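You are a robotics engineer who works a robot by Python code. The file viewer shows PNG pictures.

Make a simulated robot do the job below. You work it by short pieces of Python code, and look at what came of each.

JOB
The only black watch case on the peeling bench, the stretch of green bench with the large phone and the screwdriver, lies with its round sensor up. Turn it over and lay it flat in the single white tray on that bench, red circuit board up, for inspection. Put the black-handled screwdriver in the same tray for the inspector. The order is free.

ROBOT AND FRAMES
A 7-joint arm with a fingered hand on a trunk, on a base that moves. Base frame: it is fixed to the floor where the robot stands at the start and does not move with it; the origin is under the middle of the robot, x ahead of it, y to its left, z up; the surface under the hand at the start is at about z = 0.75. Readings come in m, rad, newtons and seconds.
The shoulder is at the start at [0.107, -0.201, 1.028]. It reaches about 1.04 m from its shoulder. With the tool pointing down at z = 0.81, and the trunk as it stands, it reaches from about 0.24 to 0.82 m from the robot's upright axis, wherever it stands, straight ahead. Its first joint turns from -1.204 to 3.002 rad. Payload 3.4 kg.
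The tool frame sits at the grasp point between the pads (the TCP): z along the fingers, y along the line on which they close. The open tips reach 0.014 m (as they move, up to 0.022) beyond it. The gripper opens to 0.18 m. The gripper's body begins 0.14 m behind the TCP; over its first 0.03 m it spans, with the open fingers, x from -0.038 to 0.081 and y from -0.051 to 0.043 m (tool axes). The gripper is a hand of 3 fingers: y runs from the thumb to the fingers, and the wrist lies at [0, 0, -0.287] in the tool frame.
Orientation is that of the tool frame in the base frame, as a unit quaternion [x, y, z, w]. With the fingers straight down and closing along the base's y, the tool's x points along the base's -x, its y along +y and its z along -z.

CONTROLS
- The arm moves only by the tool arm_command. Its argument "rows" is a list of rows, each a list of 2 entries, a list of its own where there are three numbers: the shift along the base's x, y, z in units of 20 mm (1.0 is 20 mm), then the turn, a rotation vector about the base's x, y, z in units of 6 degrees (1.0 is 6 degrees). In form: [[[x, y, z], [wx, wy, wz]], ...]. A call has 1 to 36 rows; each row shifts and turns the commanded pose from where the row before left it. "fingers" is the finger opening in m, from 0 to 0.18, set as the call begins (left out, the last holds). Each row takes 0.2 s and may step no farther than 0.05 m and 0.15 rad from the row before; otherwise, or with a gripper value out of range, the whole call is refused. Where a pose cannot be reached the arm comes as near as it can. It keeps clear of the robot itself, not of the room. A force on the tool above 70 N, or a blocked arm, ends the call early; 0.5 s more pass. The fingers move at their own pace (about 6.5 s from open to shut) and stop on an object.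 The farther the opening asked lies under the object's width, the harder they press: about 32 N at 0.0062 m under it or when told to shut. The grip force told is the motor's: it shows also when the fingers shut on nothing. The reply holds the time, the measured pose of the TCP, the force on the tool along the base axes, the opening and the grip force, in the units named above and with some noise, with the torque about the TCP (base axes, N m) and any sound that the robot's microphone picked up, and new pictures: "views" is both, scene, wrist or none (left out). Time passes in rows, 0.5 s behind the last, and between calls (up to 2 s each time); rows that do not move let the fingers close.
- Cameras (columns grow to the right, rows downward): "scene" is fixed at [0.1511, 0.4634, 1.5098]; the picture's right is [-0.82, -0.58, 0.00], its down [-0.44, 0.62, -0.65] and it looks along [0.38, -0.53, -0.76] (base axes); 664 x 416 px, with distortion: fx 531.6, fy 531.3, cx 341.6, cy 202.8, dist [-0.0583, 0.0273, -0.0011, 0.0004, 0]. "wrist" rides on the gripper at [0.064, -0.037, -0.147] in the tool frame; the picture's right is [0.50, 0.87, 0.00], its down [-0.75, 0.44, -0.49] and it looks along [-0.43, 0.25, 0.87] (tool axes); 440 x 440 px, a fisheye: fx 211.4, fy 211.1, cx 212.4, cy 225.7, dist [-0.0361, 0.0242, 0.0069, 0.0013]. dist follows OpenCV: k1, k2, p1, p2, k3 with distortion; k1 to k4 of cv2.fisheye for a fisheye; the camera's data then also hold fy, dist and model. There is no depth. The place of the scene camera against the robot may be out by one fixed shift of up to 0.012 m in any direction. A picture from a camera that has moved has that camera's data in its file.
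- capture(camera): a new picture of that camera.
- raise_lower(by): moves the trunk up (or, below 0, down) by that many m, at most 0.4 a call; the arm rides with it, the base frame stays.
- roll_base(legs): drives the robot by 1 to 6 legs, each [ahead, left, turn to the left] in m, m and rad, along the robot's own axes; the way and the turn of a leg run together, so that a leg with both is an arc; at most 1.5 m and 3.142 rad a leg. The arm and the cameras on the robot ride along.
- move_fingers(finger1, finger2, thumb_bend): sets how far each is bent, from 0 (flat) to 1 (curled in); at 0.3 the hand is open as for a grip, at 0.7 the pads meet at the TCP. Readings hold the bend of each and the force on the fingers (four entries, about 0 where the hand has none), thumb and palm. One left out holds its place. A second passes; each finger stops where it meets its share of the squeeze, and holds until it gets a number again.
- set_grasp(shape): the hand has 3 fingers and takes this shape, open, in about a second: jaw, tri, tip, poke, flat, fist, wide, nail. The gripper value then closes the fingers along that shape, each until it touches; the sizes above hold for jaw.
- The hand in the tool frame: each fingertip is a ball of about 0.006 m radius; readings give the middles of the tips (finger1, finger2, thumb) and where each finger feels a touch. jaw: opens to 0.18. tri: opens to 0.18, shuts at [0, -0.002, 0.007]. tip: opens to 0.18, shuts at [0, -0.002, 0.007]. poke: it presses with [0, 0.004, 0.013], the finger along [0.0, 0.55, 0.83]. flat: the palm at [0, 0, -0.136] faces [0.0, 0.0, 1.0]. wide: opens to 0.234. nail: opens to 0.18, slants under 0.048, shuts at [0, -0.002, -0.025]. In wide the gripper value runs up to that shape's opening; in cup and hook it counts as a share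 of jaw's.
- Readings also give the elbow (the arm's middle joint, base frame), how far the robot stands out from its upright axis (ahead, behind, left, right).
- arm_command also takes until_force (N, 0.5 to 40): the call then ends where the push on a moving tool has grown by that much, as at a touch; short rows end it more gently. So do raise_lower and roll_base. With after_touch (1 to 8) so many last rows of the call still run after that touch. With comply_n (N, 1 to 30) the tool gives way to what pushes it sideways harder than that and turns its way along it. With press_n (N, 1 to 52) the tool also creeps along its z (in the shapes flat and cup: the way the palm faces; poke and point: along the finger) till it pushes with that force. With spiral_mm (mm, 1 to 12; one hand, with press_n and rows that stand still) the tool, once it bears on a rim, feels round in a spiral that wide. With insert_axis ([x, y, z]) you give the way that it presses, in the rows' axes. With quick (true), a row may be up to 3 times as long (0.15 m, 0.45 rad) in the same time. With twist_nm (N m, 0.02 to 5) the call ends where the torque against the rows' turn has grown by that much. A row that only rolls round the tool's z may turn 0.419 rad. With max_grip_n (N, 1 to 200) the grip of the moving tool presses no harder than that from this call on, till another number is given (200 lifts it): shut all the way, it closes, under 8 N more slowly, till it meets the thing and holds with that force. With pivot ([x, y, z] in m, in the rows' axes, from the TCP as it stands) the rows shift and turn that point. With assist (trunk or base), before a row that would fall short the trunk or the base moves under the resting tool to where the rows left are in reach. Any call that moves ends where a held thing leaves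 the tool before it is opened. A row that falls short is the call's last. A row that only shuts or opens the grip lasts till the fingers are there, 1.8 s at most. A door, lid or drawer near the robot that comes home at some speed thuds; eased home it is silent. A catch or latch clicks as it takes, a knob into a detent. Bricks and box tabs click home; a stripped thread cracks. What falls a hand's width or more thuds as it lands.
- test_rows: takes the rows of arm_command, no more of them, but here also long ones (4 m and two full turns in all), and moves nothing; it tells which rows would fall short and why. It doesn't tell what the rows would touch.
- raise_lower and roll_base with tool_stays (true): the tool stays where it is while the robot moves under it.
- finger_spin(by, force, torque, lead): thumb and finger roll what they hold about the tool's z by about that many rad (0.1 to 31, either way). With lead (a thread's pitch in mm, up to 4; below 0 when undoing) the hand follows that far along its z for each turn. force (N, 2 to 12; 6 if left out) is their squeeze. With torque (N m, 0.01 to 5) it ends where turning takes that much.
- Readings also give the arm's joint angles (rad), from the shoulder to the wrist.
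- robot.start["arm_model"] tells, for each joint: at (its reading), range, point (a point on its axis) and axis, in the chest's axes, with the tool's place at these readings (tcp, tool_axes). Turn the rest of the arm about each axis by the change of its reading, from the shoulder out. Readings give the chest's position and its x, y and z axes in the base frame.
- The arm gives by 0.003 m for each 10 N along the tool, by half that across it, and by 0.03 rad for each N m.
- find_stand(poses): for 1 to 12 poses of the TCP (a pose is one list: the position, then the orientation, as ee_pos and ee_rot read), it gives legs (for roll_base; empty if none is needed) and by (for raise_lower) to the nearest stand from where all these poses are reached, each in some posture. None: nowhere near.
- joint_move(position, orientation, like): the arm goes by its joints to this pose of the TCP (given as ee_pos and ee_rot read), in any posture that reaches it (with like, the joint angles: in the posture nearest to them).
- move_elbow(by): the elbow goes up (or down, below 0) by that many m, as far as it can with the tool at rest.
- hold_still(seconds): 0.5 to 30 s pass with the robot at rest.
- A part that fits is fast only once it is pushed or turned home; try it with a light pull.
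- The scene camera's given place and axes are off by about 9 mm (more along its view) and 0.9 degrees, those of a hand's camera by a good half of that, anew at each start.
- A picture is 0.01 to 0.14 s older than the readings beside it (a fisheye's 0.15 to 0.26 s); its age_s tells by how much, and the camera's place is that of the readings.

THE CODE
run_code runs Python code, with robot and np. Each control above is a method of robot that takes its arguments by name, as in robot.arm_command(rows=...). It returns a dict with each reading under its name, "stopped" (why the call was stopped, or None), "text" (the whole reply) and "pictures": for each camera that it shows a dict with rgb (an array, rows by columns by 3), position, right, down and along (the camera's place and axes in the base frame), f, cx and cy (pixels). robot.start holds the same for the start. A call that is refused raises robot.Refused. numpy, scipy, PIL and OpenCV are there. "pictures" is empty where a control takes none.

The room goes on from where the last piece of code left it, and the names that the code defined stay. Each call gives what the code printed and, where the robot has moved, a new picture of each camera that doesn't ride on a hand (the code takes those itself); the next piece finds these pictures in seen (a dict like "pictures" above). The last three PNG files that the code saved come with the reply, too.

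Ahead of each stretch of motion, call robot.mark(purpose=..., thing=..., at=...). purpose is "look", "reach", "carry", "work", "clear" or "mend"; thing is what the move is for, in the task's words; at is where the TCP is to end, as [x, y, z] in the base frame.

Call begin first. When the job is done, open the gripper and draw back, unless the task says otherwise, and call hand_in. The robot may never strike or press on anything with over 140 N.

Request:
begin()

```text
The code runs in /workdir/runs/start0.
time: 0.0
ee_pos: [0.4437, -0.1373, 0.9956]
ee_rot: [0.0, 1.0, 0.001, 0.0]
wrist_force: [0.1, -1.2, -0.5]
ft_torque: [0.0, -0.02, -0.03]
width: 0.18
finger_force: 0.1
shape: jaw
bend: [0.3, 0.3, 0.3]
finger forces: [0.1, 0.0, 0.0, 0.0, 0.0, 0.0]
fingertips: [[0.0832, 0.0485, 0.0073], [-0.0821, 0.0487, 0.0067], [-0.0001, -0.0961, 0.0074]]
joint angles: [2.155, 0.771, -1.204, 1.93, -1.147, 2.011, 2.864]
elbow: [0.3895, -0.4482, 1.1223]
trunk travel left (down, up): [-0.139, 0.403]
robot x, y, heading: [-0.0003, 0.0003, -0.001]
stands out: [0.556, 0.255, 0.235, 0.531]
chest position: [0.0919, -0.0039, 1.0323]
chest axes: [[0.9552, 0.0012, -0.2959], [0.0, 1.0, 0.004], [0.2959, -0.0039, 0.9552]]
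at 0 s; pictures: scene
```

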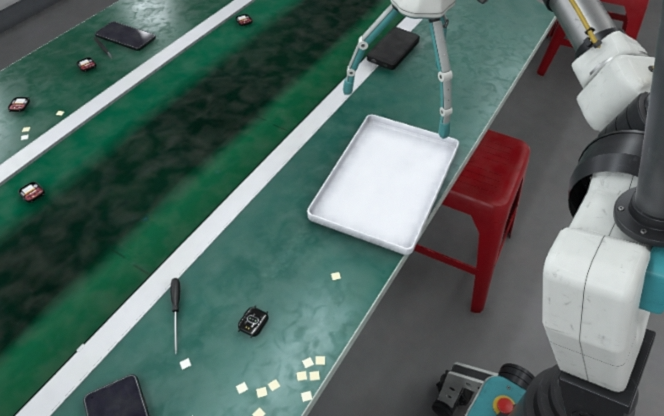

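```python
import cv2, json
from PIL import Image
print(robot.start.keys())
s=robot.capture(camera='scene'); w=robot.capture(camera='wrist')
S=s['pictures']['scene']; W=w['pictures']['wrist']
for P in (S,W): print({k:v for k,v in P.items() if k!='rgb'})
Image.fromarray(S['rgb']).resize((1328,832),Image.LANCZOS).save('s.png')
Image.fromarray(W['rgb']).resize((880,880),Image.LANCZOS).save('w.png')
Image.fromarray(S['rgb'][260:370,150:290]).resize((1120,880),Image.BICUBIC).save('c.png')
print(robot.start['arm_model'])
```

```text
dict_keys(['stopped', 'text', 'time', 'ee_pos', 'ee_rot', 'wrist_force', 'ft_torque', 'width', 'finger_force', 'shape', 'bend', 'finger forces', 'fingertips', 'joint angles', 'elbow', 'trunk travel left (down, up)', 'robot x, y, heading', 'stands out', 'chest position', 'chest axes', 'pictures', 'arm_model'])
{'position': array([0.1511, 0.4634, 1.5098]), 'right': array([-0.8169, -0.5768,  0.    ]), 'down': array([-0.437 ,  0.6189, -0.6527]), 'along': array([ 0.3765, -0.5332, -0.7576]), 'f': 531.6, 'cx': 341.6, 'cy': 202.8, 'fy': 531.3, 'dist': array([-0.0583,  0.0273, -0.0011,  0.0004,  0.    ]), 'model': 'radial', 'age_s': 0.081}
{'position': array([ 0.3798, -0.1752,  1.1422]), 'right': array([-0.5008,  0.8656,  0.0016]), 'down': array([0.7535, 0.4351, 0.4929]), 'along': array([ 0.426 ,  0.2481, -0.8701]), 'f': 211.4, 'cx': 212.4, 'cy': 225.7, 'fy': 211.1, 'dist': array([-0.0361,  0.0242,  0.0069,  0.0013]), 'model': 'fisheye', 'age_s': 0.186}
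{'at': [2.15548, 0.77126, -1.20393, 1.93068, -1.14598, 2.00992, 2.86426], 'range': [[-1.15192, 2.96706], [-0.40143, 2.56563], [-2.56563, 2.56563], [0.03491, 2.51327], [-2.86234, 2.86234], [-2.00713, 2.00713], [-3.00197, 3.00197]], 'point': [[0.015, -0.1219, 0.0001], [0.0149, -0.1968, 0.0004], [0.0837, -0.2772, 0.0467], [0.255, -0.4432, 0.1758], [0.2894, -0.3572, 0.2492], [0.2553, -0.128, 0.3444], [0.2718, -0.1284, 0.2919]], 'axis': [[-0.0012, -1.0, 0.0039], [0.5557, -0.0039, -0.8314], [0.5952, -0.6963, 0.4011], [-0.7269, -0.2538, 0.6381], [0.1109, 0.8736, 0.4738], [-0.9171, 0.2737, -0.2899], [0.2995, -0.0072, -0.9541]], 'slides': [False, False, False, False, False, False, False], 'tcp': [0.3413, -0.1301, 0.0704], 'tool_axes': [[-0.9541, -0.0001, -0.2995], [0.002, 1.0, -0.0069], [0.2995, -0.0072, -0.9541]]}
at 0 s; pictures: s.png, w.png, c.png
```

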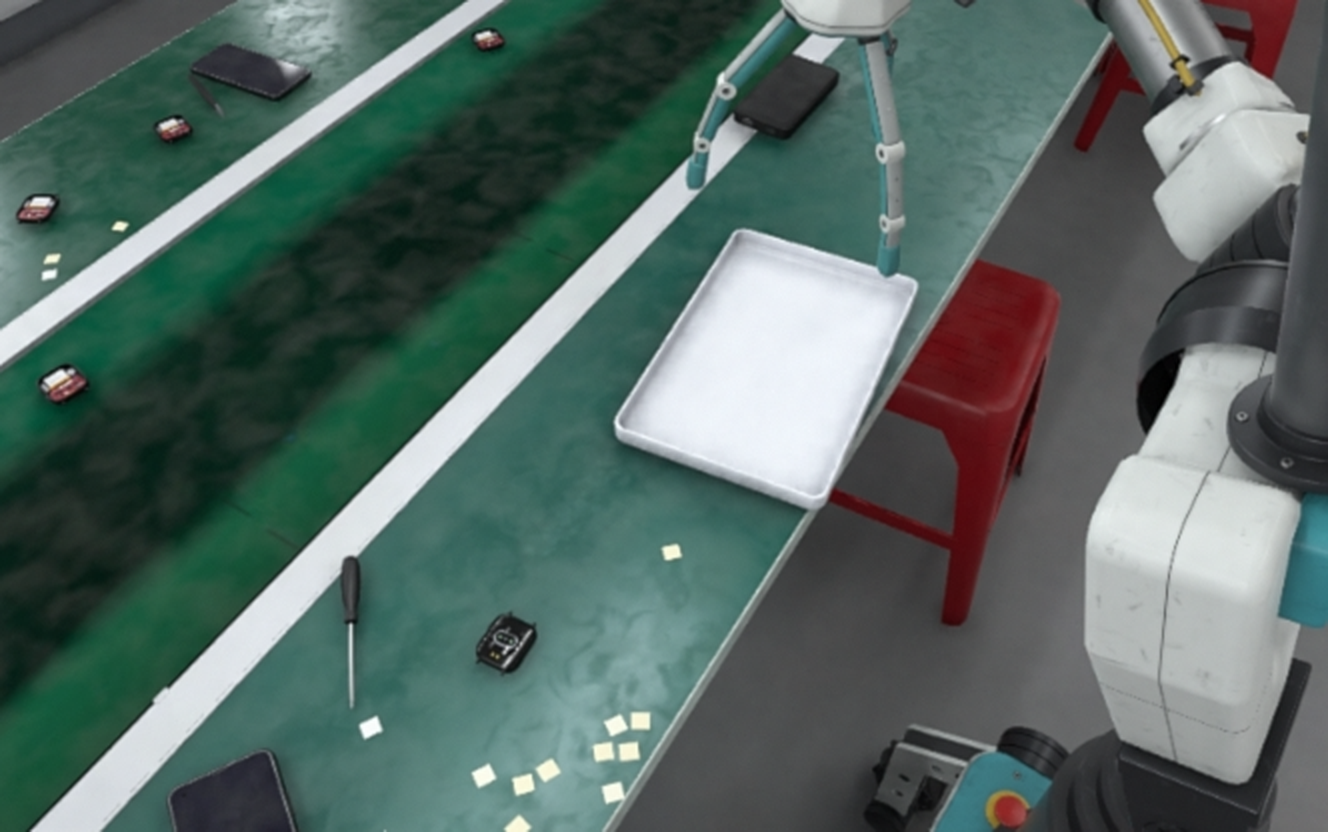

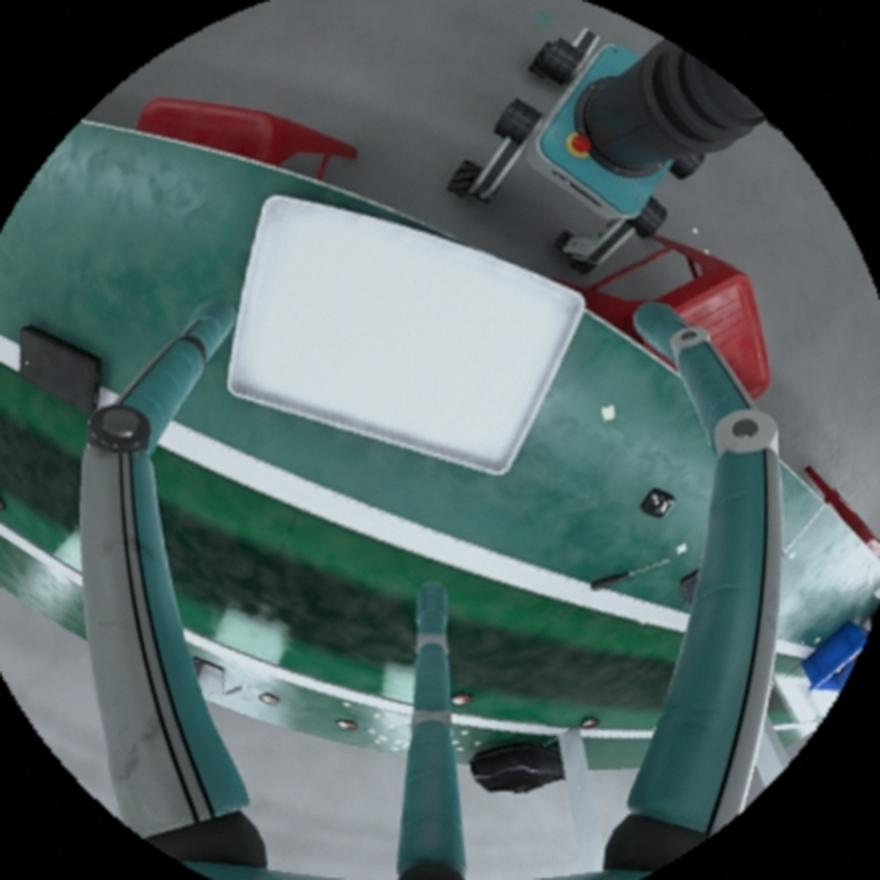

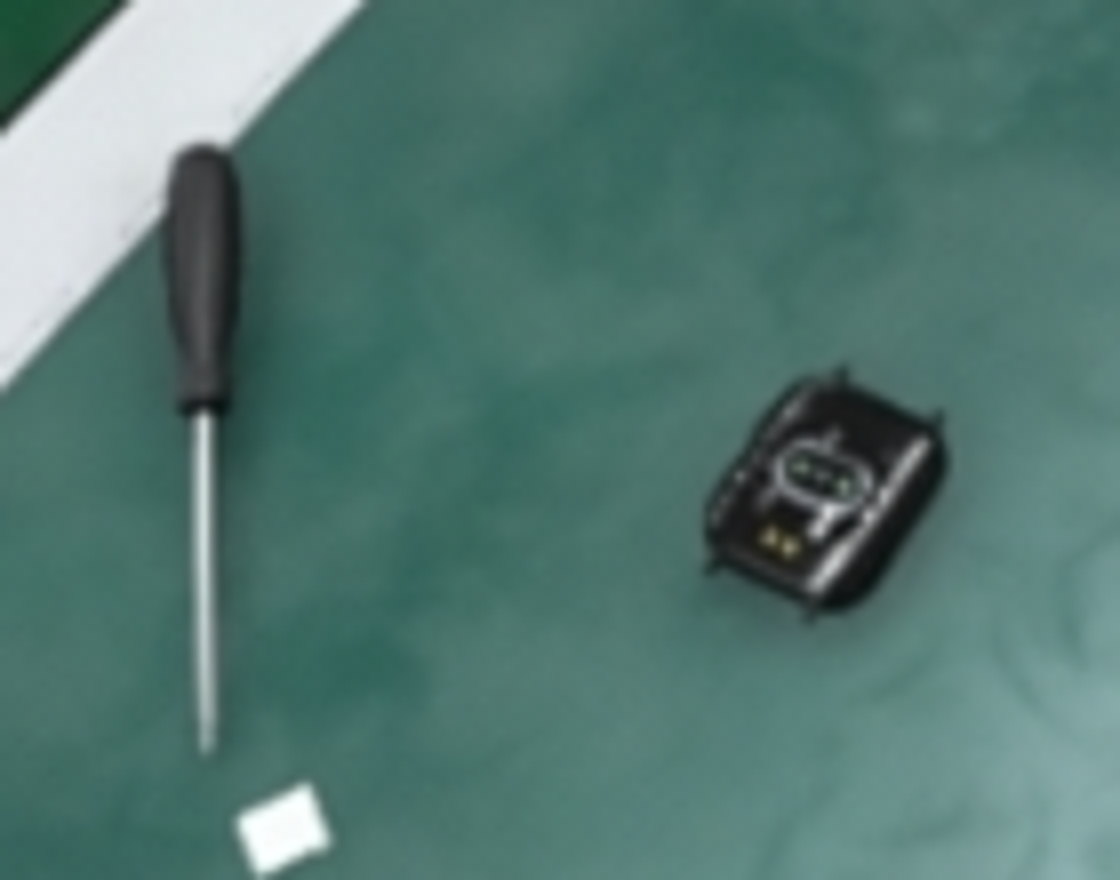

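```python
from scipy.spatial.transform import Rotation as R
def ray(P,u,v):
    K=np.array([[P['f'],0,P['cx']],[0,P['fy'],P['cy']],[0,0,1]])
    pt=np.array([[[u,v]]],float)
    if P['model']=='fisheye': x=cv2.fisheye.undistortPoints(pt,K,np.array(P['dist']))[0,0]
    else: x=cv2.undistortPoints(pt,K,np.array(P['dist']))[0,0]
    d=x[0]*np.array(P['right'])+x[1]*np.array(P['down'])+np.array(P['along'])
    return np.array(P['position']),d/np.linalg.norm(d)
def onz(P,u,v,z):
    o,d=ray(P,u,v); return o+d*(z-o[2])/d[2]
def proj(P,X):
    X=np.atleast_2d(X)-P['position']
    c=np.stack([X@P['right'],X@P['down'],X@P['along']],1)
    k=P['dist']
    if P['model']=='fisheye':
        r=np.hypot(c[:,0],c[:,1])+1e-12; th=np.arctan2(r,c[:,2])
        td=th*(1+k[0]*th**2+k[1]*th**4+k[2]*th**6+k[3]*th**8)
        x=td*c[:,0]/r;y=td*c[:,1]/r
    else:
        a=c[:,0]/c[:,2];b=c[:,1]/c[:,2];r2=a*a+b*b;m=1+k[0]*r2+k[1]*r2**2+k[4]*r2**3
        x=a*m+2*k[2]*a*b+k[3]*(r2+2*a*a);y=b*m+k[2]*(r2+2*b*b)+2*k[3]*a*b
    return np.stack([P['f']*x+P['cx'],P['fy']*y+P['cy']],1)
def tri(*rays):
    A=np.zeros((3,3));b=np.zeros(3)
    for o,d in rays:
        M=np.eye(3)-np.outer(d,d);A+=M;b+=M@o
    X=np.linalg.solve(A,b)
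    return X,[np.linalg.norm(np.cross(X-o,d)) for o,d in rays]
def ortho(P,x0,x1,y0,y1,z,res,name=None,grid=0.02):
    xs=np.arange(x1,x0,-res);ys=np.arange(y1,y0,-res)
    X,Y=np.meshgrid(xs,ys,indexing='ij')
    uv=proj(P,np.stack([X.ravel(),Y.ravel(),np.full(X.size,z)],1)).astype(np.float32)
    im=cv2.remap(np.ascontiguousarray(P['rgb']),uv[:,0].reshape(X.shape),uv[:,1].reshape(X.shape),cv2.INTER_CUBIC)
    if grid:
        for x in np.arange(np.ceil(x0/grid)*grid,x1,grid):
            r=int(round((x1-x)/res)); cv2.line(im,(0,r),(12,r),(255,255,0),1); cv2.putText(im,'%.2f'%x,(14,r+4),0,0.4,(255,255,0))
            for y in np.arange(np.ceil(y0/grid)*grid,y1,grid):
                cv2.circle(im,(int(round((y1-y)/res)),r),1,(255,255,0),-1)
        for y in np.arange(np.ceil(y0/grid)*grid,y1,grid):
            c=int(round((y1-y)/res)); cv2.line(im,(c,0),(c,12),(255,255,0),1); cv2.putText(im,'%.2f'%y,(c-14,24),0,0.4,(255,255,0))
    if name: Image.fromarray(im).save(name)
    return im
np.set_printoptions(precision=4,suppress=True)
pairs={'watch':((506,643),(657,502)),'sticker':((671,552),(608,412)),'wsticker':((370,727),(682,549)),'handle_end':((350,560),(594,586)),
'tray_nl':((820,500),(583,297)),'tray_fl':((616,424),(503,473)),'tray_fr':((740,230),(231,390)),'tray_nr':((917,281),(270,198))}
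for n,(a,b) in pairs.items():
    a=(np.array(a)+.5)/2-.5;b=(np.array(b)+.5)/2-.5
    print(n,tri(ray(S,*a),ray(W,*b)),onz(S,*a,0.75),onz(W,*b,0.75))
ortho(S,0.25,0.75,-0.4,0.45,0.75,0.0008,'o1.png',0.05);ortho(W,0.25,0.75,-0.4,0.45,0.75,0.0008,'o2.png',0.05);
Image.fromarray(np.hstack([cv2.resize(S['rgb'][172:212,10:50],(500,500),interpolation=cv2.INTER_CUBIC),cv2.resize(S['rgb'][84:124,0:40],(500,500),interpolation=cv2.INTER_CUBIC)])).save('c.png')
```

```text
watch (array([0.4859, 0.2196, 0.7692]), [np.float64(0.005402854750460882), np.float64(0.005402854750460838)]) [0.5006 0.2133 0.75  ] [0.4855 0.237  0.75  ]
sticker (array([0.4323, 0.0755, 0.7654]), [np.float64(0.005134179171535643), np.float64(0.00513417917153569)]) [0.4436 0.0678 0.75  ] [0.4292 0.0837 0.75  ]
wsticker (array([0.5223, 0.3303, 0.7695]), [np.float64(0.004748766338213514), np.float64(0.004748766338213429)]) [0.5375 0.3268 0.75  ] [0.5245 0.3534 0.75  ]
handle_end (array([0.6344, 0.2405, 0.7764]), [np.float64(0.006405397080003106), np.float64(0.006405397080003008)]) [0.6598 0.2314 0.75  ] [0.6445 0.2662 0.75  ]
tray_nl (array([ 0.3541, -0.0298,  0.7839]), [np.float64(0.004584730533839524), np.float64(0.0045847305338396266)]) [ 0.3682 -0.0514  0.75  ] [ 0.3469 -0.0178  0.75  ]
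tray_fl (array([0.5411, 0.0076, 0.7874]), [np.float64(0.005128914125081511), np.float64(0.005128914125081406)]) [ 0.5674 -0.0171  0.75  ] [0.552  0.0251 0.75  ]
tray_fr (array([ 0.5924, -0.2706,  0.7919]), [np.float64(0.006197900447706386), np.float64(0.006197900447706189)]) [ 0.6258 -0.3165  0.75  ] [ 0.6097 -0.2814  0.75  ]
tray_nr (array([ 0.4084, -0.3028,  0.7995]), [np.float64(0.0020948721221443786), np.float64(0.00209487212214439)]) [ 0.4283 -0.3552  0.75  ] [ 0.4103 -0.3222  0.75  ]
at 0 s; pictures: o1.png, o2.png, c.png
```

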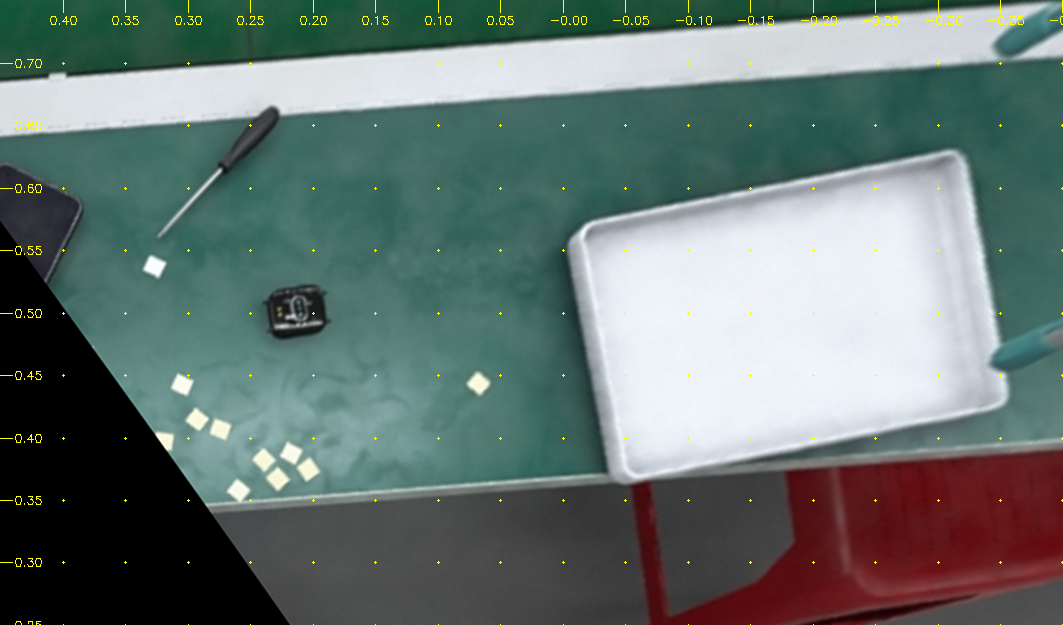

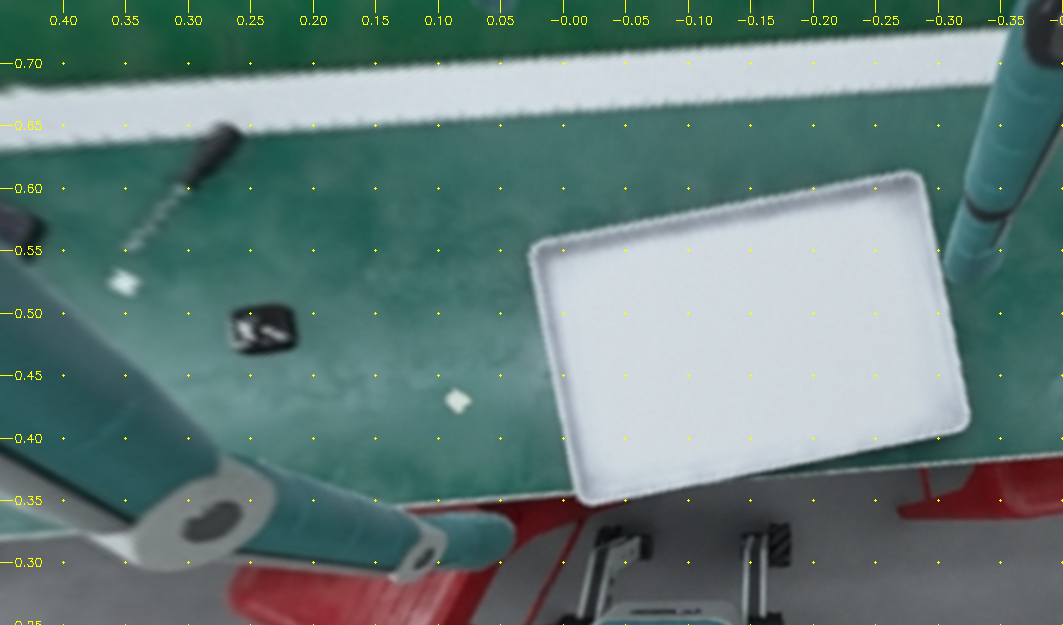

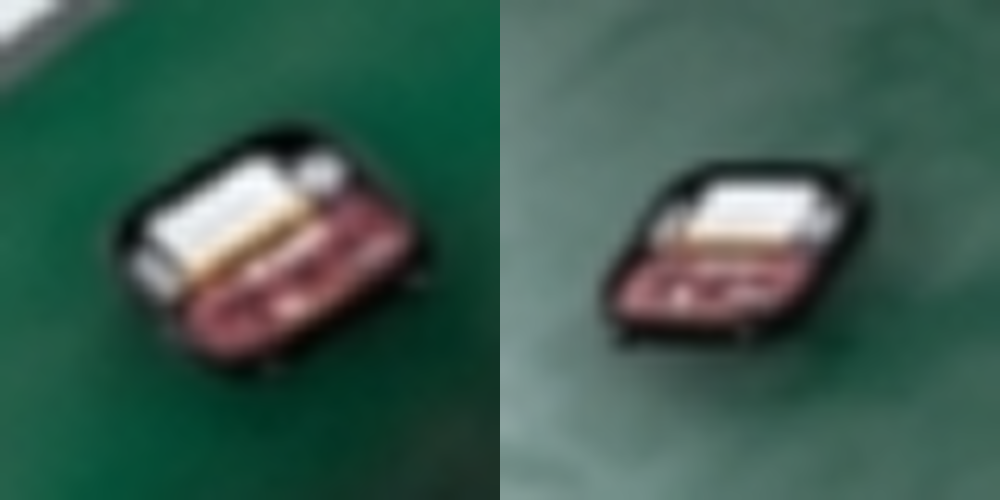

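```python
from scipy.spatial.transform import Slerp
last=robot.start
def pose(r=None):
    r=r or last
    return np.array(r['ee_pos'],float),R.from_quat(r['ee_rot'])
def Rdown(az_x):
    a=np.radians(az_x);x=np.array([np.cos(a),np.sin(a),0]);z=np.array([0,0,-1.]);return R.from_matrix(np.stack([x,np.cross(z,x),z],1))
def to_rows(ps,Rs):
    return [[((ps[i+1]-ps[i])/0.02).tolist(),((Rs[i+1]*Rs[i].inv()).as_rotvec()/np.radians(6)).tolist()] for i in range(len(ps)-1)]
def ease(n,a=0.25):
    t=(np.arange(n)+.5)/n; v=np.minimum(1,np.minimum(t,1-t)/a); return np.r_[0,np.cumsum(v)/v.sum()]
def bez(pts,s):
    pts=[np.array(p,float) for p in pts]
    while len(pts)>1: pts=[(1-s)*pts[i]+s*pts[i+1] for i in range(len(pts)-1)]
    return pts[0]
def path_rows(f,vmax=0.04,wmax=0.14,nmin=2):
    for n in range(nmin,80):
        PR=[f(s) for s in ease(n)]
        rows=to_rows([a for a,b in PR],[b for a,b in PR]); A=np.array(rows)
        if np.linalg.norm(A[:,0],axis=1).max()*0.02<=vmax and np.linalg.norm(A[:,1],axis=1).max()*np.radians(6)<=wmax: return rows
def go_rows(p1,R1=None,via=(),frm=None,**k):
    p0,R0=frm or pose()
    rv=np.zeros(3) if R1 is None else (R1*R0.inv()).as_rotvec()
    return path_rows(lambda s:(bez([p0,*via,p1],s),R.from_rotvec(rv*s)*R0),**k)
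for z in (0.755,0.765):
    print([onz(S,150+u/8-.44,260+v/8-.44,z+dz) for u,v,dz in ((203,150,0.008),(203,410,0.006),(206,752,0.001))])
for az in (137,-43):
    rows=go_rows([0.628,0.258,0.85],Rdown(az))
    print(az,len(rows),robot.test_rows(rows=rows+[[[0,0,-2.1],[0,0,0]]]*2)['text'])
```

```text
[array([0.6529, 0.2332, 0.763 ]), array([0.609 , 0.2754, 0.761 ]), array([0.5575, 0.3253, 0.756 ])]
[array([0.6462, 0.2363, 0.773 ]), array([0.6029, 0.2779, 0.771 ]), array([0.5521, 0.3271, 0.766 ])]
137 16 would fall short: row 15, 17, 18 (row 15: joint 2, 3, 7 at its end (1 is at the shoulder); short by 0.008 m and 0.035 rad; another posture of the arm reaches the last pose; with assist the robot looks for a place from which the rows are in reach)
fingertips at the last pose, as now bent (base frame): [[0.599, 0.35, 0.76], [0.721, 0.236, 0.76], [0.562, 0.188, 0.76]]
-43 23 every row is in reach
fingertips at the last pose, as now bent (base frame): [[0.655, 0.166, 0.76], [0.534, 0.28, 0.76], [0.692, 0.328, 0.76]]
at 0 s; pictures: scene
```

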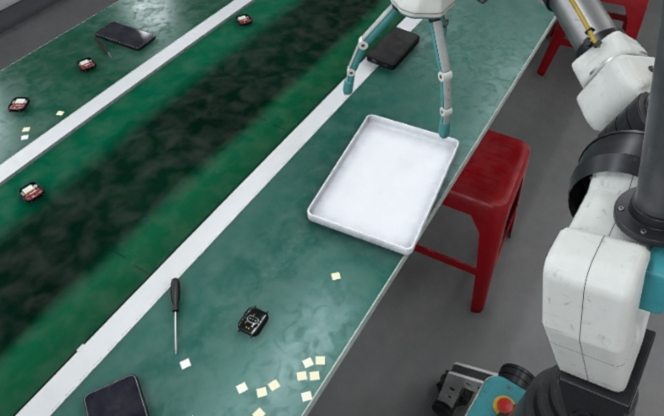

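```python
def Rtilt(az,phi,roll=0):
    a=np.radians(az);p=np.radians(phi)
    z=np.array([np.cos(p)*np.cos(a),np.cos(p)*np.sin(a),-np.sin(p)]);y=np.array([-np.sin(p)*np.cos(a),-np.sin(p)*np.sin(a),-np.cos(p)])
    return R.from_matrix(np.stack([np.cross(y,z),y,z],1))*R.from_rotvec([0,0,np.radians(roll)])
def test(seq):
    p0,R0=pose()
    return robot.test_rows(rows=to_rows([p0]+[np.array(a,float) for a,b in seq],[R0]+[b for a,b in seq]))['text']
base=[([0.628,0.258,0.85],Rdown(-43)),([0.628,0.258,0.77],Rdown(-43)),([0.62,0.25,0.85],Rdown(-43)),([0.53,-0.18,0.85],Rdown(-80)),([0.53,-0.18,0.775],Rdown(-80)),([0.53,-0.18,0.86],Rdown(-80)),
([0.49,0.19,0.83],Rtilt(95,28)),([0.49,0.21,0.775],Rtilt(95,28)),([0.49,0.2,0.87],Rtilt(95,28))]
for sg in (1,-1):
  for az in (95,60):
    seq=base+[([0.47,0.05,0.88],Rtilt((95+az)/2,33,sg*90)),([0.45,-0.09,0.85],Rtilt(az,38,sg*180)),([0.45,-0.09,0.76],Rtilt(az,38,sg*180))]
    print(sg,az,test(seq))
```

```text
1 95 every row is in reach
fingertips at the last pose, as now bent (base frame): [[0.363, -0.062, 0.794], [0.528, -0.048, 0.794], [0.453, -0.143, 0.681]]
1 60 every row is in reach
fingertips at the last pose, as now bent (base frame): [[0.394, -0.018, 0.794], [0.538, -0.101, 0.794], [0.422, -0.136, 0.681]]
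-1 95 would fall short: row 11, 12 (row 11: joint 6, 7 at its end (1 is at the shoulder); short by 0.07 m and 0.785 rad; another posture of the arm reaches the last pose; with assist the robot looks for a place from which the rows are in reach)
fingertips at the last pose, as now bent (base frame): [[0.363, -0.062, 0.794], [0.528, -0.048, 0.794], [0.453, -0.143, 0.681]]
-1 60 would fall short: row 11, 12 (row 11: joint 7 at its end (1 is at the shoulder); short by 0.027 m and 0.262 rad; another posture of the arm reaches the last pose; with assist the robot looks for a place from which the rows are in reach)
fingertips at the last pose, as now bent (base frame): [[0.394, -0.018, 0.794], [0.538, -0.101, 0.794], [0.422, -0.136, 0.681]]
at 0 s; pictures: scene
```

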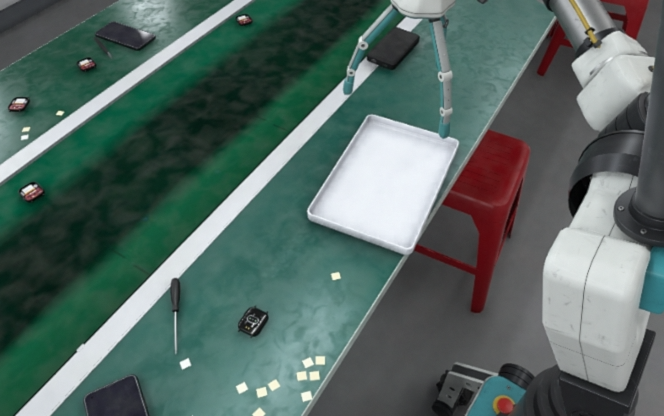

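```python
shots=[(W,w)]
def show(r):
    print({k:r.get(k) for k in ('stopped','time','ee_pos','ee_rot','wrist_force','ft_torque','width','finger_force','bend','finger forces','fingertips','joint angles','elbow')})
def cmd(rows,**k):
    global last
    last=robot.arm_command(rows=rows,**k); print(last['text']); return last
def snap(name='w.png'):
    r=robot.capture(camera='wrist');P=r['pictures']['wrist'];shots.append((P,r if 'ee_pos' in r else last))
    Image.fromarray(P['rgb']).resize((1100,1100),Image.BICUBIC).save(name);return P
robot.mark(purpose='reach',thing='black-handled screwdriver',at=[0.622,0.262,0.83])
cmd(go_rows([0.622,0.262,0.83],Rdown(-43),via=[[0.58,0.2,0.97]],wmax=0.145),fingers=0.045)
W1=snap()
ortho(W1,0.42,0.72,0.12,0.42,0.755,0.0003,'o1.png');
```

```text
time: 5.0
ee_pos: [0.6224, 0.2609, 0.8291]
ee_rot: [0.931, -0.366, 0.001, -0.003]
wrist_force: [0.4, -0.3, -0.1]
ft_torque: [-0.01, -0.01, 0.05]
width: 0.0447
finger_force: 0.1
shape: jaw
bend: [0.6, 0.6, 0.6]
finger forces: [0.1, 0.1, 0.0, 0.1, 0.1, 0.1]
fingertips: [[0.0253, 0.0157, 0.0073], [-0.0256, 0.0143, 0.0064], [-0.0001, -0.0278, 0.0064]]
joint angles: [2.033, -0.297, -1.588, 0.719, -1.419, 1.642, 0.197]
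elbow: [0.4626, -0.0559, 1.0855]
joints allow a turn about the tool's z of: [2.793, -3.142]
trunk travel left (down, up): [-0.139, 0.403]
robot x, y, heading: [-0.0003, 0.0003, -0.001]
stands out: [0.727, 0.255, 0.324, 0.275]
chest position: [0.0933, -0.001, 1.034]
chest axes: [[0.9555, 0.0001, -0.2951], [0.0, 1.0, 0.0003], [0.2951, -0.0003, 0.9555]]
at 5 s; pictures: scene, w.png, o1.png
```

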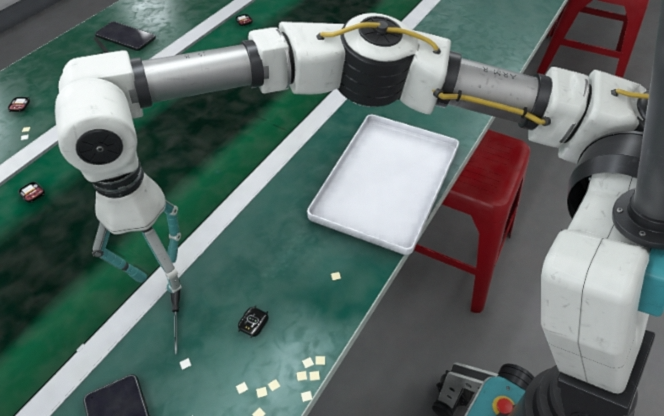

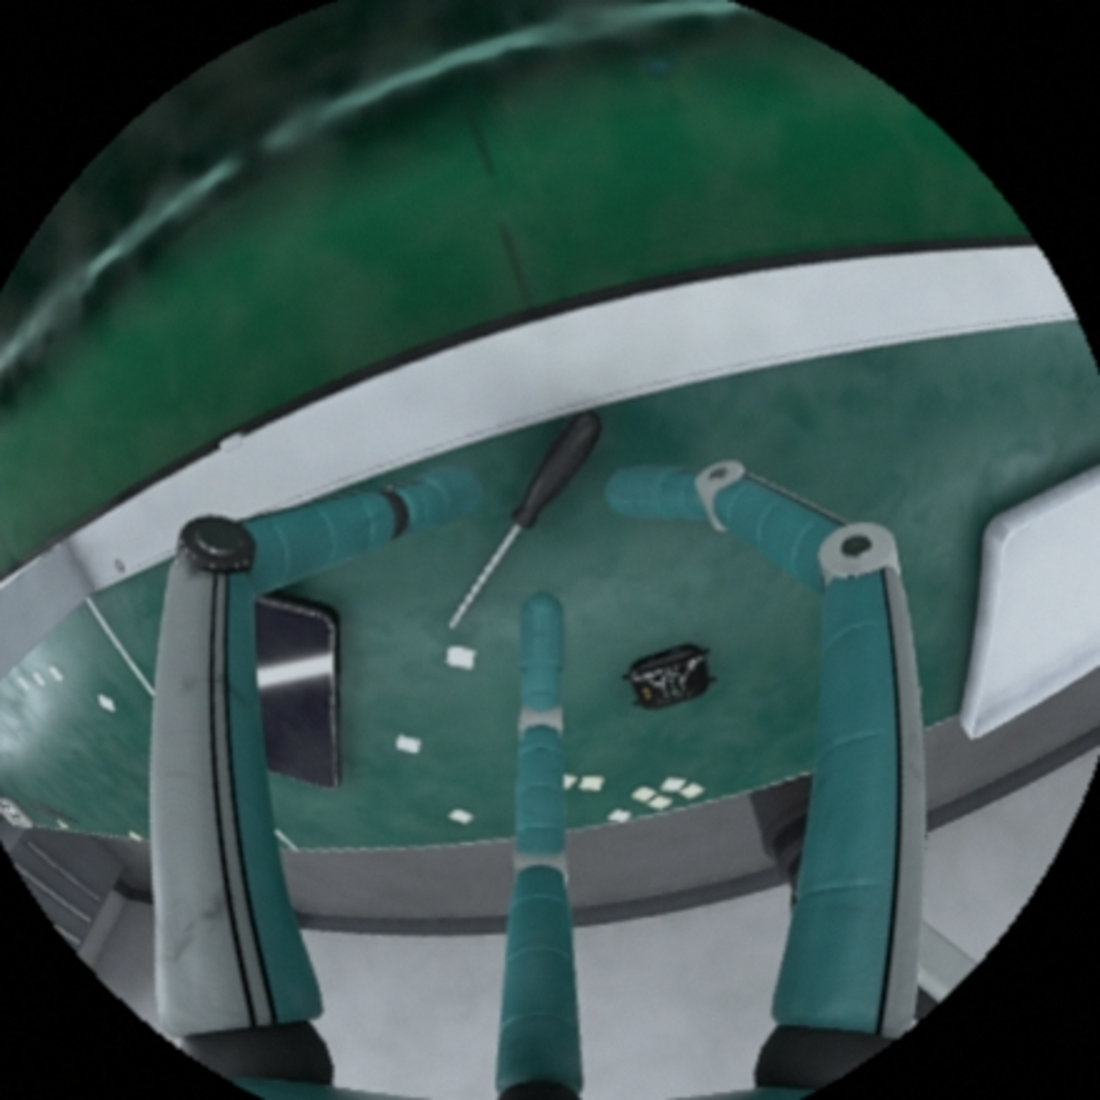

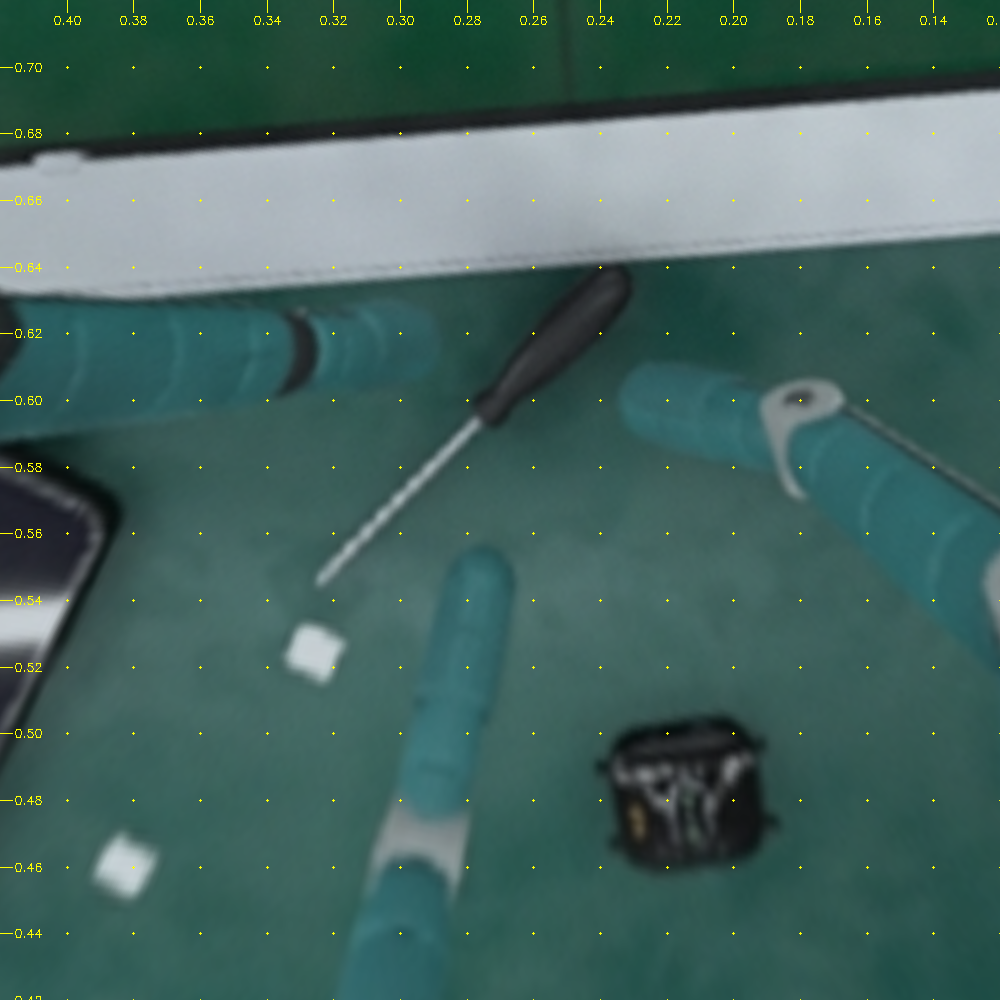

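```python
S1=seen['scene']
def crop(P,u,v,h=16,sc=8,marks=()):
    u0=int(round(u))-h;v0=int(round(v))-h
    im=cv2.copyMakeBorder(P['rgb'],100,100,100,100,0)[v0+100:v0+100+2*h,u0+100:u0+100+2*h]
    im=cv2.resize(im,None,fx=sc,fy=sc,interpolation=cv2.INTER_CUBIC)
    lo,hi=np.percentile(im,[0.5,99.5]); im=np.clip((im-lo)/(hi-lo)*255,0,255).astype(np.uint8)
    for m in marks:
        cv2.circle(im,(int((m[0]-u0+.5)*sc),int((m[1]-v0+.5)*sc)),max(1,int(m[2]*sc)) if len(m)>2 else 2,(255,0,0),1)
    return im
def tips(r):
    p,Q=pose(r);return p+Q.apply(np.array(r['fingertips']))
rowsim=[]
for P,r in [(W,robot.start),(W1,last),(S,robot.start),(S1,last)]:
    T=tips(r);uv=proj(P,T);rad=0.006*P['f']/np.linalg.norm(T-P['position'],axis=1);print(uv,rad)
    rowsim.append(np.hstack([crop(P,*uv[i],h=20,sc=7,marks=[(*uv[i],rad[i])]) for i in range(3)]))
Image.fromarray(np.vstack(rowsim)).save('c.png')
print(w.keys())
```

```text
[[317.8761 159.7262]
 [213.9095 293.2581]
 [108.5768 159.1099]] [7.1472 5.5469 7.1744]
[[248.6053 194.4095]
 [214.5166 241.0651]
 [184.4959 194.9539]] [7.5531 6.8669 7.6399]
[[443.3753 138.6619]
 [349.4682  97.0632]
 [439.8365  70.9517]] [4.0488 3.7686 3.473 ]
[[176.4341 264.5623]
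 [175.6886 291.9811]
 [147.6186 282.4398]] [3.6671 3.7946 3.6947]
dict_keys(['stopped', 'text', 'taken', 'pictures'])
at 5 s; pictures: c.png
```

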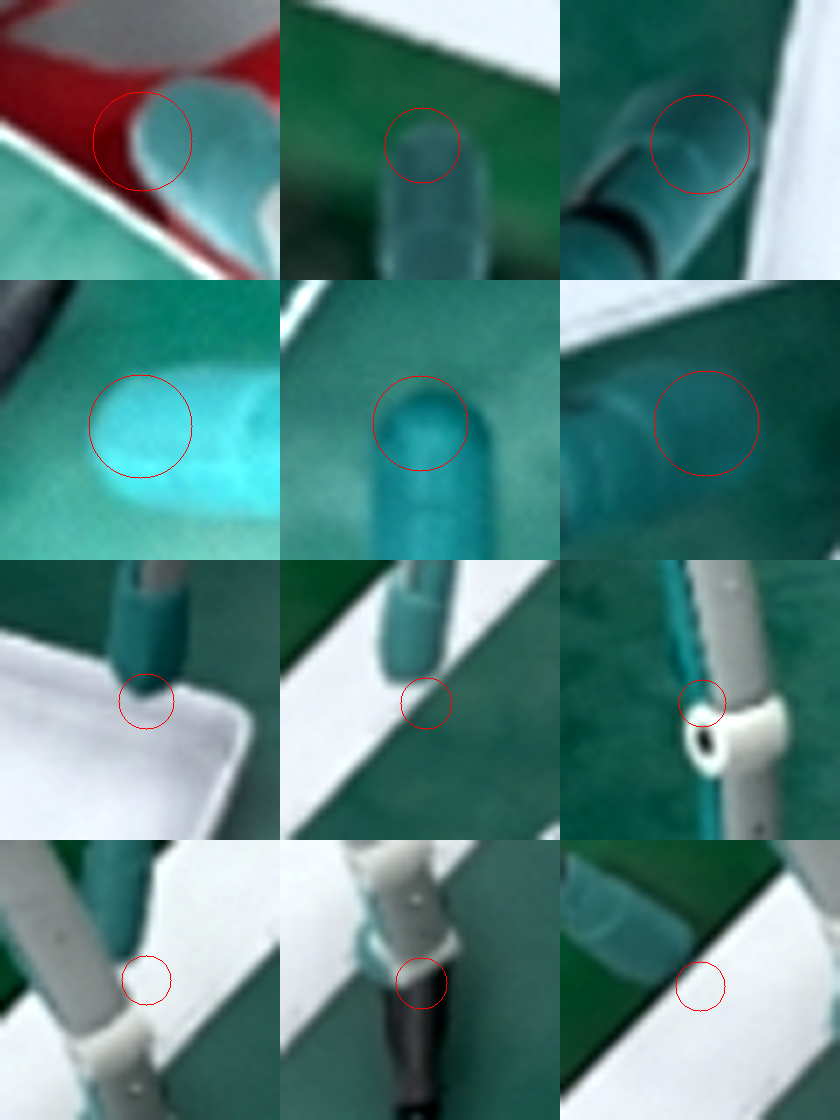

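```python
from scipy.optimize import least_squares
from scipy import ndimage as ndi
def blobs(P):
    im=P['rgb'].astype(np.float32)[...,0]
    bg=cv2.medianBlur(P['rgb'][...,0].copy(),31).astype(np.float32)
    d=im-bg; lab,n=ndi.label(d>45); out=[]
    for i in range(1,n+1):
        m=lab==i;a=m.sum()
        if 8<a<400:
            m2=ndi.binary_dilation(m)
            v,u=ndi.center_of_mass(np.clip(d,0,None)*m2)
            X=onz(P,u,v,0.755)
            if 0.33<X[0]<0.6 and 0.03<X[1]<0.45: out.append((u,v,a,X[0],X[1]))
    return np.array(out)
for P in (S,W,W1): print(blobs(P))
```

```text
[[335.3847 275.6001  65.       0.4416   0.07  ]
 [174.9958 330.9406 106.       0.5863   0.2988]
 [252.9479 323.9781  11.       0.4949   0.2184]
 [253.714  329.8733  15.       0.4871   0.2254]
 [319.7774 359.8654  88.       0.3734   0.2054]
 [307.5555 362.1379  78.       0.3861   0.2189]
 [184.8298 363.2578  95.       0.5349   0.3276]
 [301.2898 375.5036  85.       0.381    0.2408]
 [314.1269 375.4192  86.       0.3656   0.2298]
 [273.6275 384.7359  89.       0.4052   0.2753]
 [241.4136 387.423   93.       0.4407   0.3057]
 [261.1917 391.7172  91.       0.4131   0.2938]
 [258.5412 412.3128  73.       0.3968   0.3187]]
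[[319.8184 173.1071  95.       0.3506   0.0645]
 [303.7296 205.9204  37.       0.4289   0.0807]
 [340.4652 273.8994  20.       0.5221   0.3443]]
[[286.5327 191.9927 161.       0.5971   0.181 ]
 [286.3148 209.2092  11.       0.5748   0.183 ]
 [193.9752 229.0019 121.       0.5726   0.2979]
 [183.8448 262.4494  85.       0.5246   0.3257]
 [117.1243 267.9565 292.       0.5323   0.4319]
 [216.1405 287.2789 101.       0.4676   0.2931]
 [162.845  297.3042  55.       0.4601   0.3826]
 [227.1329 311.9585  27.       0.4017   0.2881]
 [236.1684 312.7997  50.       0.3952   0.2734]
 [271.9918 314.2136  74.       0.3701   0.2112]
 [257.0361 317.0332  36.       0.3707   0.2387]
 [263.4428 320.5105  24.       0.3547   0.2277]
 [183.9324 326.0096  36.       0.3727   0.3753]
 [247.4474 326.139   27.       0.345    0.2589]]
at 5 s; pictures: none, as the robot has not moved
```

```python
def corr(P,c):
    Q=dict(P);M=np.stack([P['right'],P['down'],P['along']],1)
    Q['position']=P['position']+M@c[:3];M2=M@R.from_rotvec(c[3:]).as_matrix()
    Q['right'],Q['down'],Q['along']=M2.T;return Q
views={'S':S,'S1':S1,'W':W,'W1':W1}
flat={'a':{'S':(335.38,275.6),'W':(303.73,205.92)},
'b':{'S':(184.83,363.26),'W':(340.47,273.9),'W1':(183.84,262.45)},
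'c':{'S':(273.63,384.74),'W1':(236.17,312.8)},
'd':{'S':(301.29,375.5),'W1':(257.04,317.03)},
'e':{'S':(314.13,375.42),'W1':(263.44,320.51)},
'f':{'S':(305.9,395.8),'W1':(247.45,326.14)}}
free={'tip':{'S':(175.3,353.4),'W1':(180.8,250.4)},'neck':{'S':(175,311),'W1':(207.3,209.6),'W':(314,287)}}
def px(uv,x,y): return (round(uv[0])-20+x/7-.5,round(uv[1])-20+y/7-.5)
T0=tips(robot.start);T1=tips(last)
known=[('W',T0[0],px((317.9,159.7),192,140)),('W',T0[1],px((213.9,293.3),153,170)),('W',T0[2],px((108.6,159.1),135,138)),
('W1',T1[0],px((248.6,194.4),152,155)),('W1',T1[1],px((214.52,241.1),152,160)),('W1',T1[2],px((184.49,195),146,150)),
('S',T0[0],px((443.4,138.7),146,102)),('S',T0[1],px((349.47,97.1),130,97)),('S1',T1[2],px((147.6,282.4),104,113))]
def bundle(pr=True):
    fk=list(flat);gk=list(free)
    x0=[0]*12+[0.755]
    for k in fk: v=list(flat[k])[0];x0+=list(onz(views[v],*flat[k][v],0.755)[:2])
    for k in gk: x0+=list(tri(*[ray(views[v],*uv) for v,uv in free[k].items()])[0])
    wv=[v for v in views if v[0]=='W'];n0=len(x0);x0+=[0]*(6*len(wv))
    def res(x):
        V={v:corr(P,x[:6] if v[0]=='S' else x[6:12]+x[n0+6*wv.index(v):n0+6*wv.index(v)+6]) for v,P in views.items()}
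        r=[x[:3]/0.009,x[3:6]/0.012,x[6:9]/0.004,x[9:12]/0.007,[(x[12]-0.75)/0.01],x[n0:]/np.tile([0.0005]*3+[0.002]*3,len(wv))]
        i=13
        for k in fk:
            X=np.r_[x[i:i+2],x[12]];i+=2
            for v,uv in flat[k].items(): r.append((proj(V[v],X)[0]-uv)/0.4)
        for k in gk:
            X=x[i:i+3];i+=3
            for v,uv in free[k].items(): r.append((proj(V[v],X)[0]-uv)/0.8)
        for v,X,uv in known: r.append((proj(V[v],X)[0]-uv)/1.5)
        return np.concatenate(r)
    o=least_squares(res,np.array(x0,float),x_scale=0.01,loss='soft_l1',f_scale=2);x=o.x
    sd=np.sqrt(np.diag(np.linalg.inv(o.jac.T@o.jac)))
    print('S',x[:6],'W',x[6:12],sd[6:12],'z',x[12],sd[12],'cost',o.cost)
    i=13+2*len(fk)
    for k in gk: print(k,x[i:i+3],sd[i:i+3]);i+=3
    if pr: print(np.round(o.fun,1))
    return x[:6],x[6:12],x[12]
cS,cW,zT=bundle()
ortho(corr(W1,cW),0.44,0.68,0.14,0.38,zT+0.007,0.00025,'o1.png');ortho(corr(S,cS),0.44,0.68,0.14,0.38,zT+0.007,0.00025,'o2.png');
p,Q=pose()
for n,uv in (('knuckle',(217,543)),('j3',(397,510)),('tip',(462,487))):
    o,d=ray(corr(W1,cW),uv[0]/2.5-.3,uv[1]/2.5-.3);o=Q.inv().apply(o-p);d=Q.inv().apply(d)
    print(n,[o+d*(xx-o[0])/d[0] for xx in (0,0.009)])
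```

```text
S [-0.0015  0.0039  0.0083 -0.0056  0.0066 -0.0038] W [ 0.0009 -0.0015  0.0055 -0.0005 -0.0136 -0.0033] [0.001  0.001  0.0013 0.0044 0.0035 0.0043] z 0.752130399667892 0.001704776004617463 cost 6.3404620494581305
tip [0.5471 0.3251 0.7541] [0.0014 0.0012 0.0022]
neck [0.5975 0.2769 0.7587] [0.0011 0.001  0.0023]
[-0.2  0.4  0.9 -0.5  0.5 -0.3  0.2 -0.4  1.4 -0.1 -1.9 -0.5  0.2 -0.3
  0.   0.4  0.1 -0.7 -0.1  0.4 -0.1 -0.2 -0.1  0.3 -0.   0.1  0.  -0.
  0.1  0.2  0.1 -0.7 -0.3 -0.2  0.1 -0.1 -0.   0.1  0.2 -0.2 -0.1  0.1
  0.4 -0.2  0.1  0.2  0.2  0.2  0.2 -0.  -0.6  0.4 -0.2 -0.4 -0.1 -0.1
  0.1  0.2 -0.1  0.2  0.  -0.8  0.1  0.5 -0.4 -0.1  0.3  0.7 -0.2 -0.1
 -0.1  0.4 -0.1 -0.7 -0.3  0.2  0.   0.1 -0.4]
knuckle [array([ 0.    , -0.0691, -0.068 ]), array([ 0.009 , -0.0645, -0.0788])]
j3 [array([ 0.    , -0.0423, -0.0249]), array([ 0.009 , -0.0416, -0.042 ])]
tip [array([ 0.    , -0.0287,  0.0075]), array([ 0.009 , -0.03  , -0.0143])]
at 5 s; pictures: o1.png, o2.png
```

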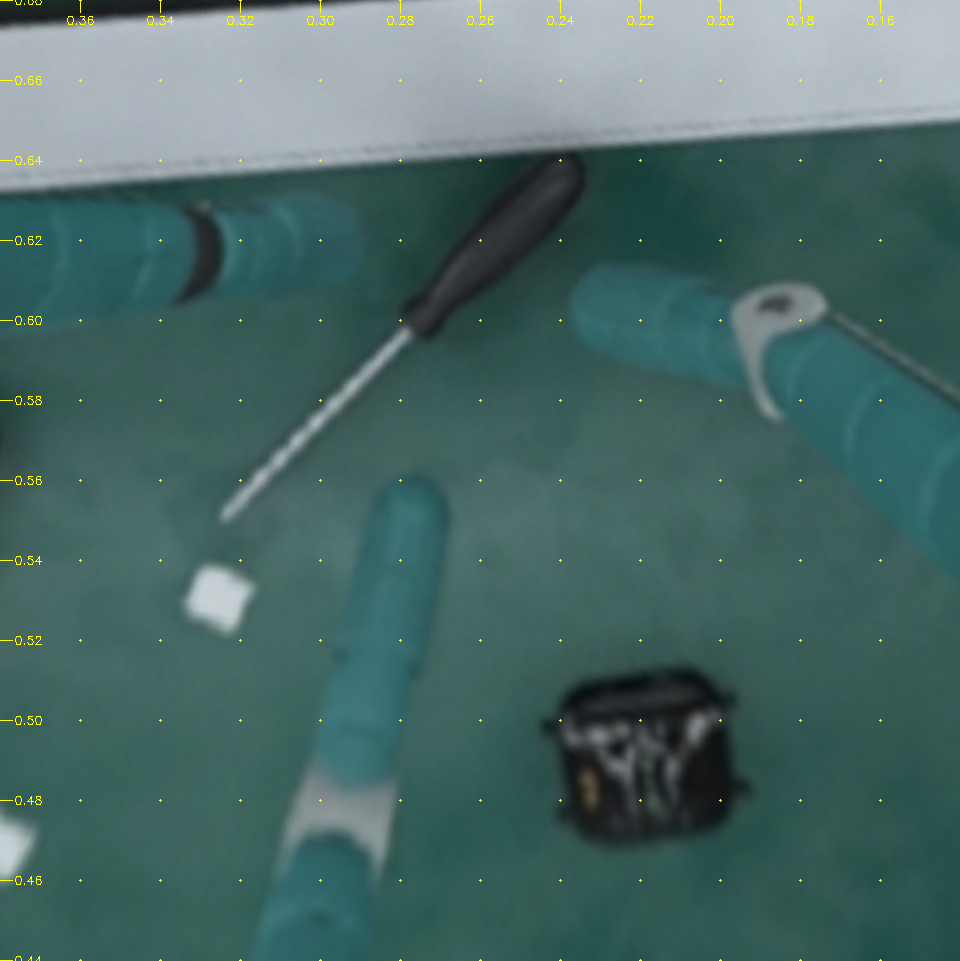

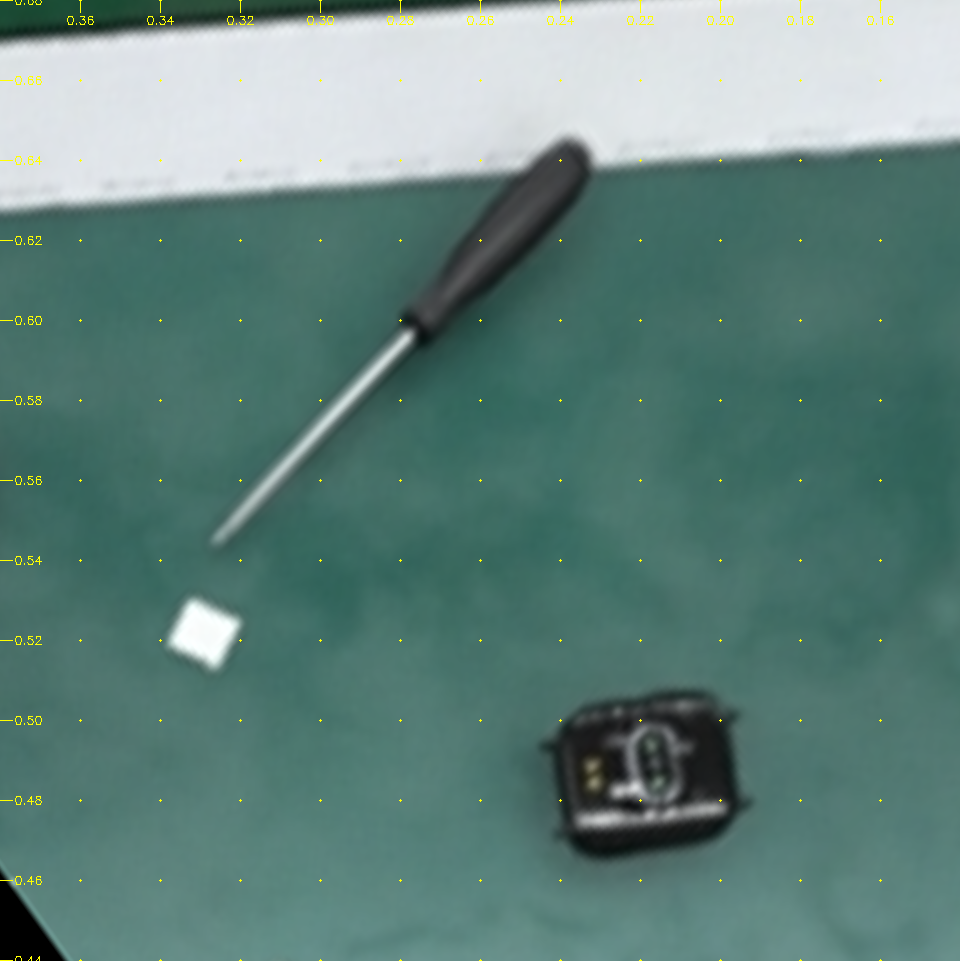

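```python
L1=last
robot.mark(purpose='reach',thing='black-handled screwdriver',at=[0.6142,0.254,0.765])
cmd(go_rows([0.6142,0.254,0.782],Rdown(-43.6),vmax=0.016),fingers=0.038)
W2=snap();L2=last
C=corr(W2,cW)
im=ortho(C,0.54,0.68,0.2,0.34,zT+0.0075,0.00015,None,0.01)
for t in tips(last): cv2.circle(im,(int((0.34-t[1])/0.00015),int((0.68-t[0])/0.00015)),40,(255,0,0),1)
Image.fromarray(im).save('o1.png');print(blobs(W2))
```

```text
time: 7.3
ee_pos: [0.6127, 0.2556, 0.7835]
ee_rot: [0.929, -0.37, -0.001, 0.0]
wrist_force: [0.1, -0.5, -0.7]
ft_torque: [0.01, -0.03, 0.0]
width: 0.0379
finger_force: 0.0
shape: jaw
bend: [0.62, 0.62, 0.61]
finger forces: [0.0, 0.1, 0.0, 0.1, 0.0, 0.0]
fingertips: [[0.0224, 0.0129, 0.0067], [-0.0218, 0.0133, 0.0071], [0.0003, -0.0262, 0.0064]]
joint angles: [1.97, -0.251, -1.62, 0.829, -1.449, 1.581, 0.265]
elbow: [0.4696, -0.0747, 1.0658]
joints allow a turn about the tool's z of: [2.793, -3.142]
trunk travel left (down, up): [-0.139, 0.403]
robot x, y, heading: [-0.0003, 0.0003, -0.001]
stands out: [0.718, 0.255, 0.316, 0.273]
chest position: [0.0933, -0.0012, 1.034]
chest axes: [[0.9554, 0.0001, -0.2952], [0.0, 1.0, 0.0004], [0.2952, -0.0004, 0.9554]]
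[[182.8403 243.7241 145.       0.5743   0.2956]
 [109.9066 271.852  116.       0.553    0.4004]
 [172.4695 281.607  107.       0.5249   0.3248]
 [216.4313 284.6522 118.       0.5092   0.2753]
 [274.6241 284.7748  27.       0.4895   0.2067]
 [273.1822 289.7299  10.       0.4808   0.2089]
 [264.0712 292.0969  12.       0.48     0.2207]
 [152.3425 316.3751  62.       0.4604   0.3815]
 [205.5868 322.9523  15.       0.4325   0.3086]
 [274.1143 332.5747  83.       0.3699   0.21  ]
 [234.2625 332.131   52.       0.3953   0.2724]
 [257.2464 335.7109  42.       0.3708   0.2382]
 [300.8987 335.1559  15.       0.3359   0.1611]
 [213.6993 341.9459 112.       0.3712   0.3108]
 [264.4339 338.769   29.       0.3547   0.2269]
 [177.8274 344.1261  37.       0.3732   0.3737]
 [246.8524 344.4243  34.       0.345    0.2582]]
at 7 s; pictures: scene, w.png, o1.png
```

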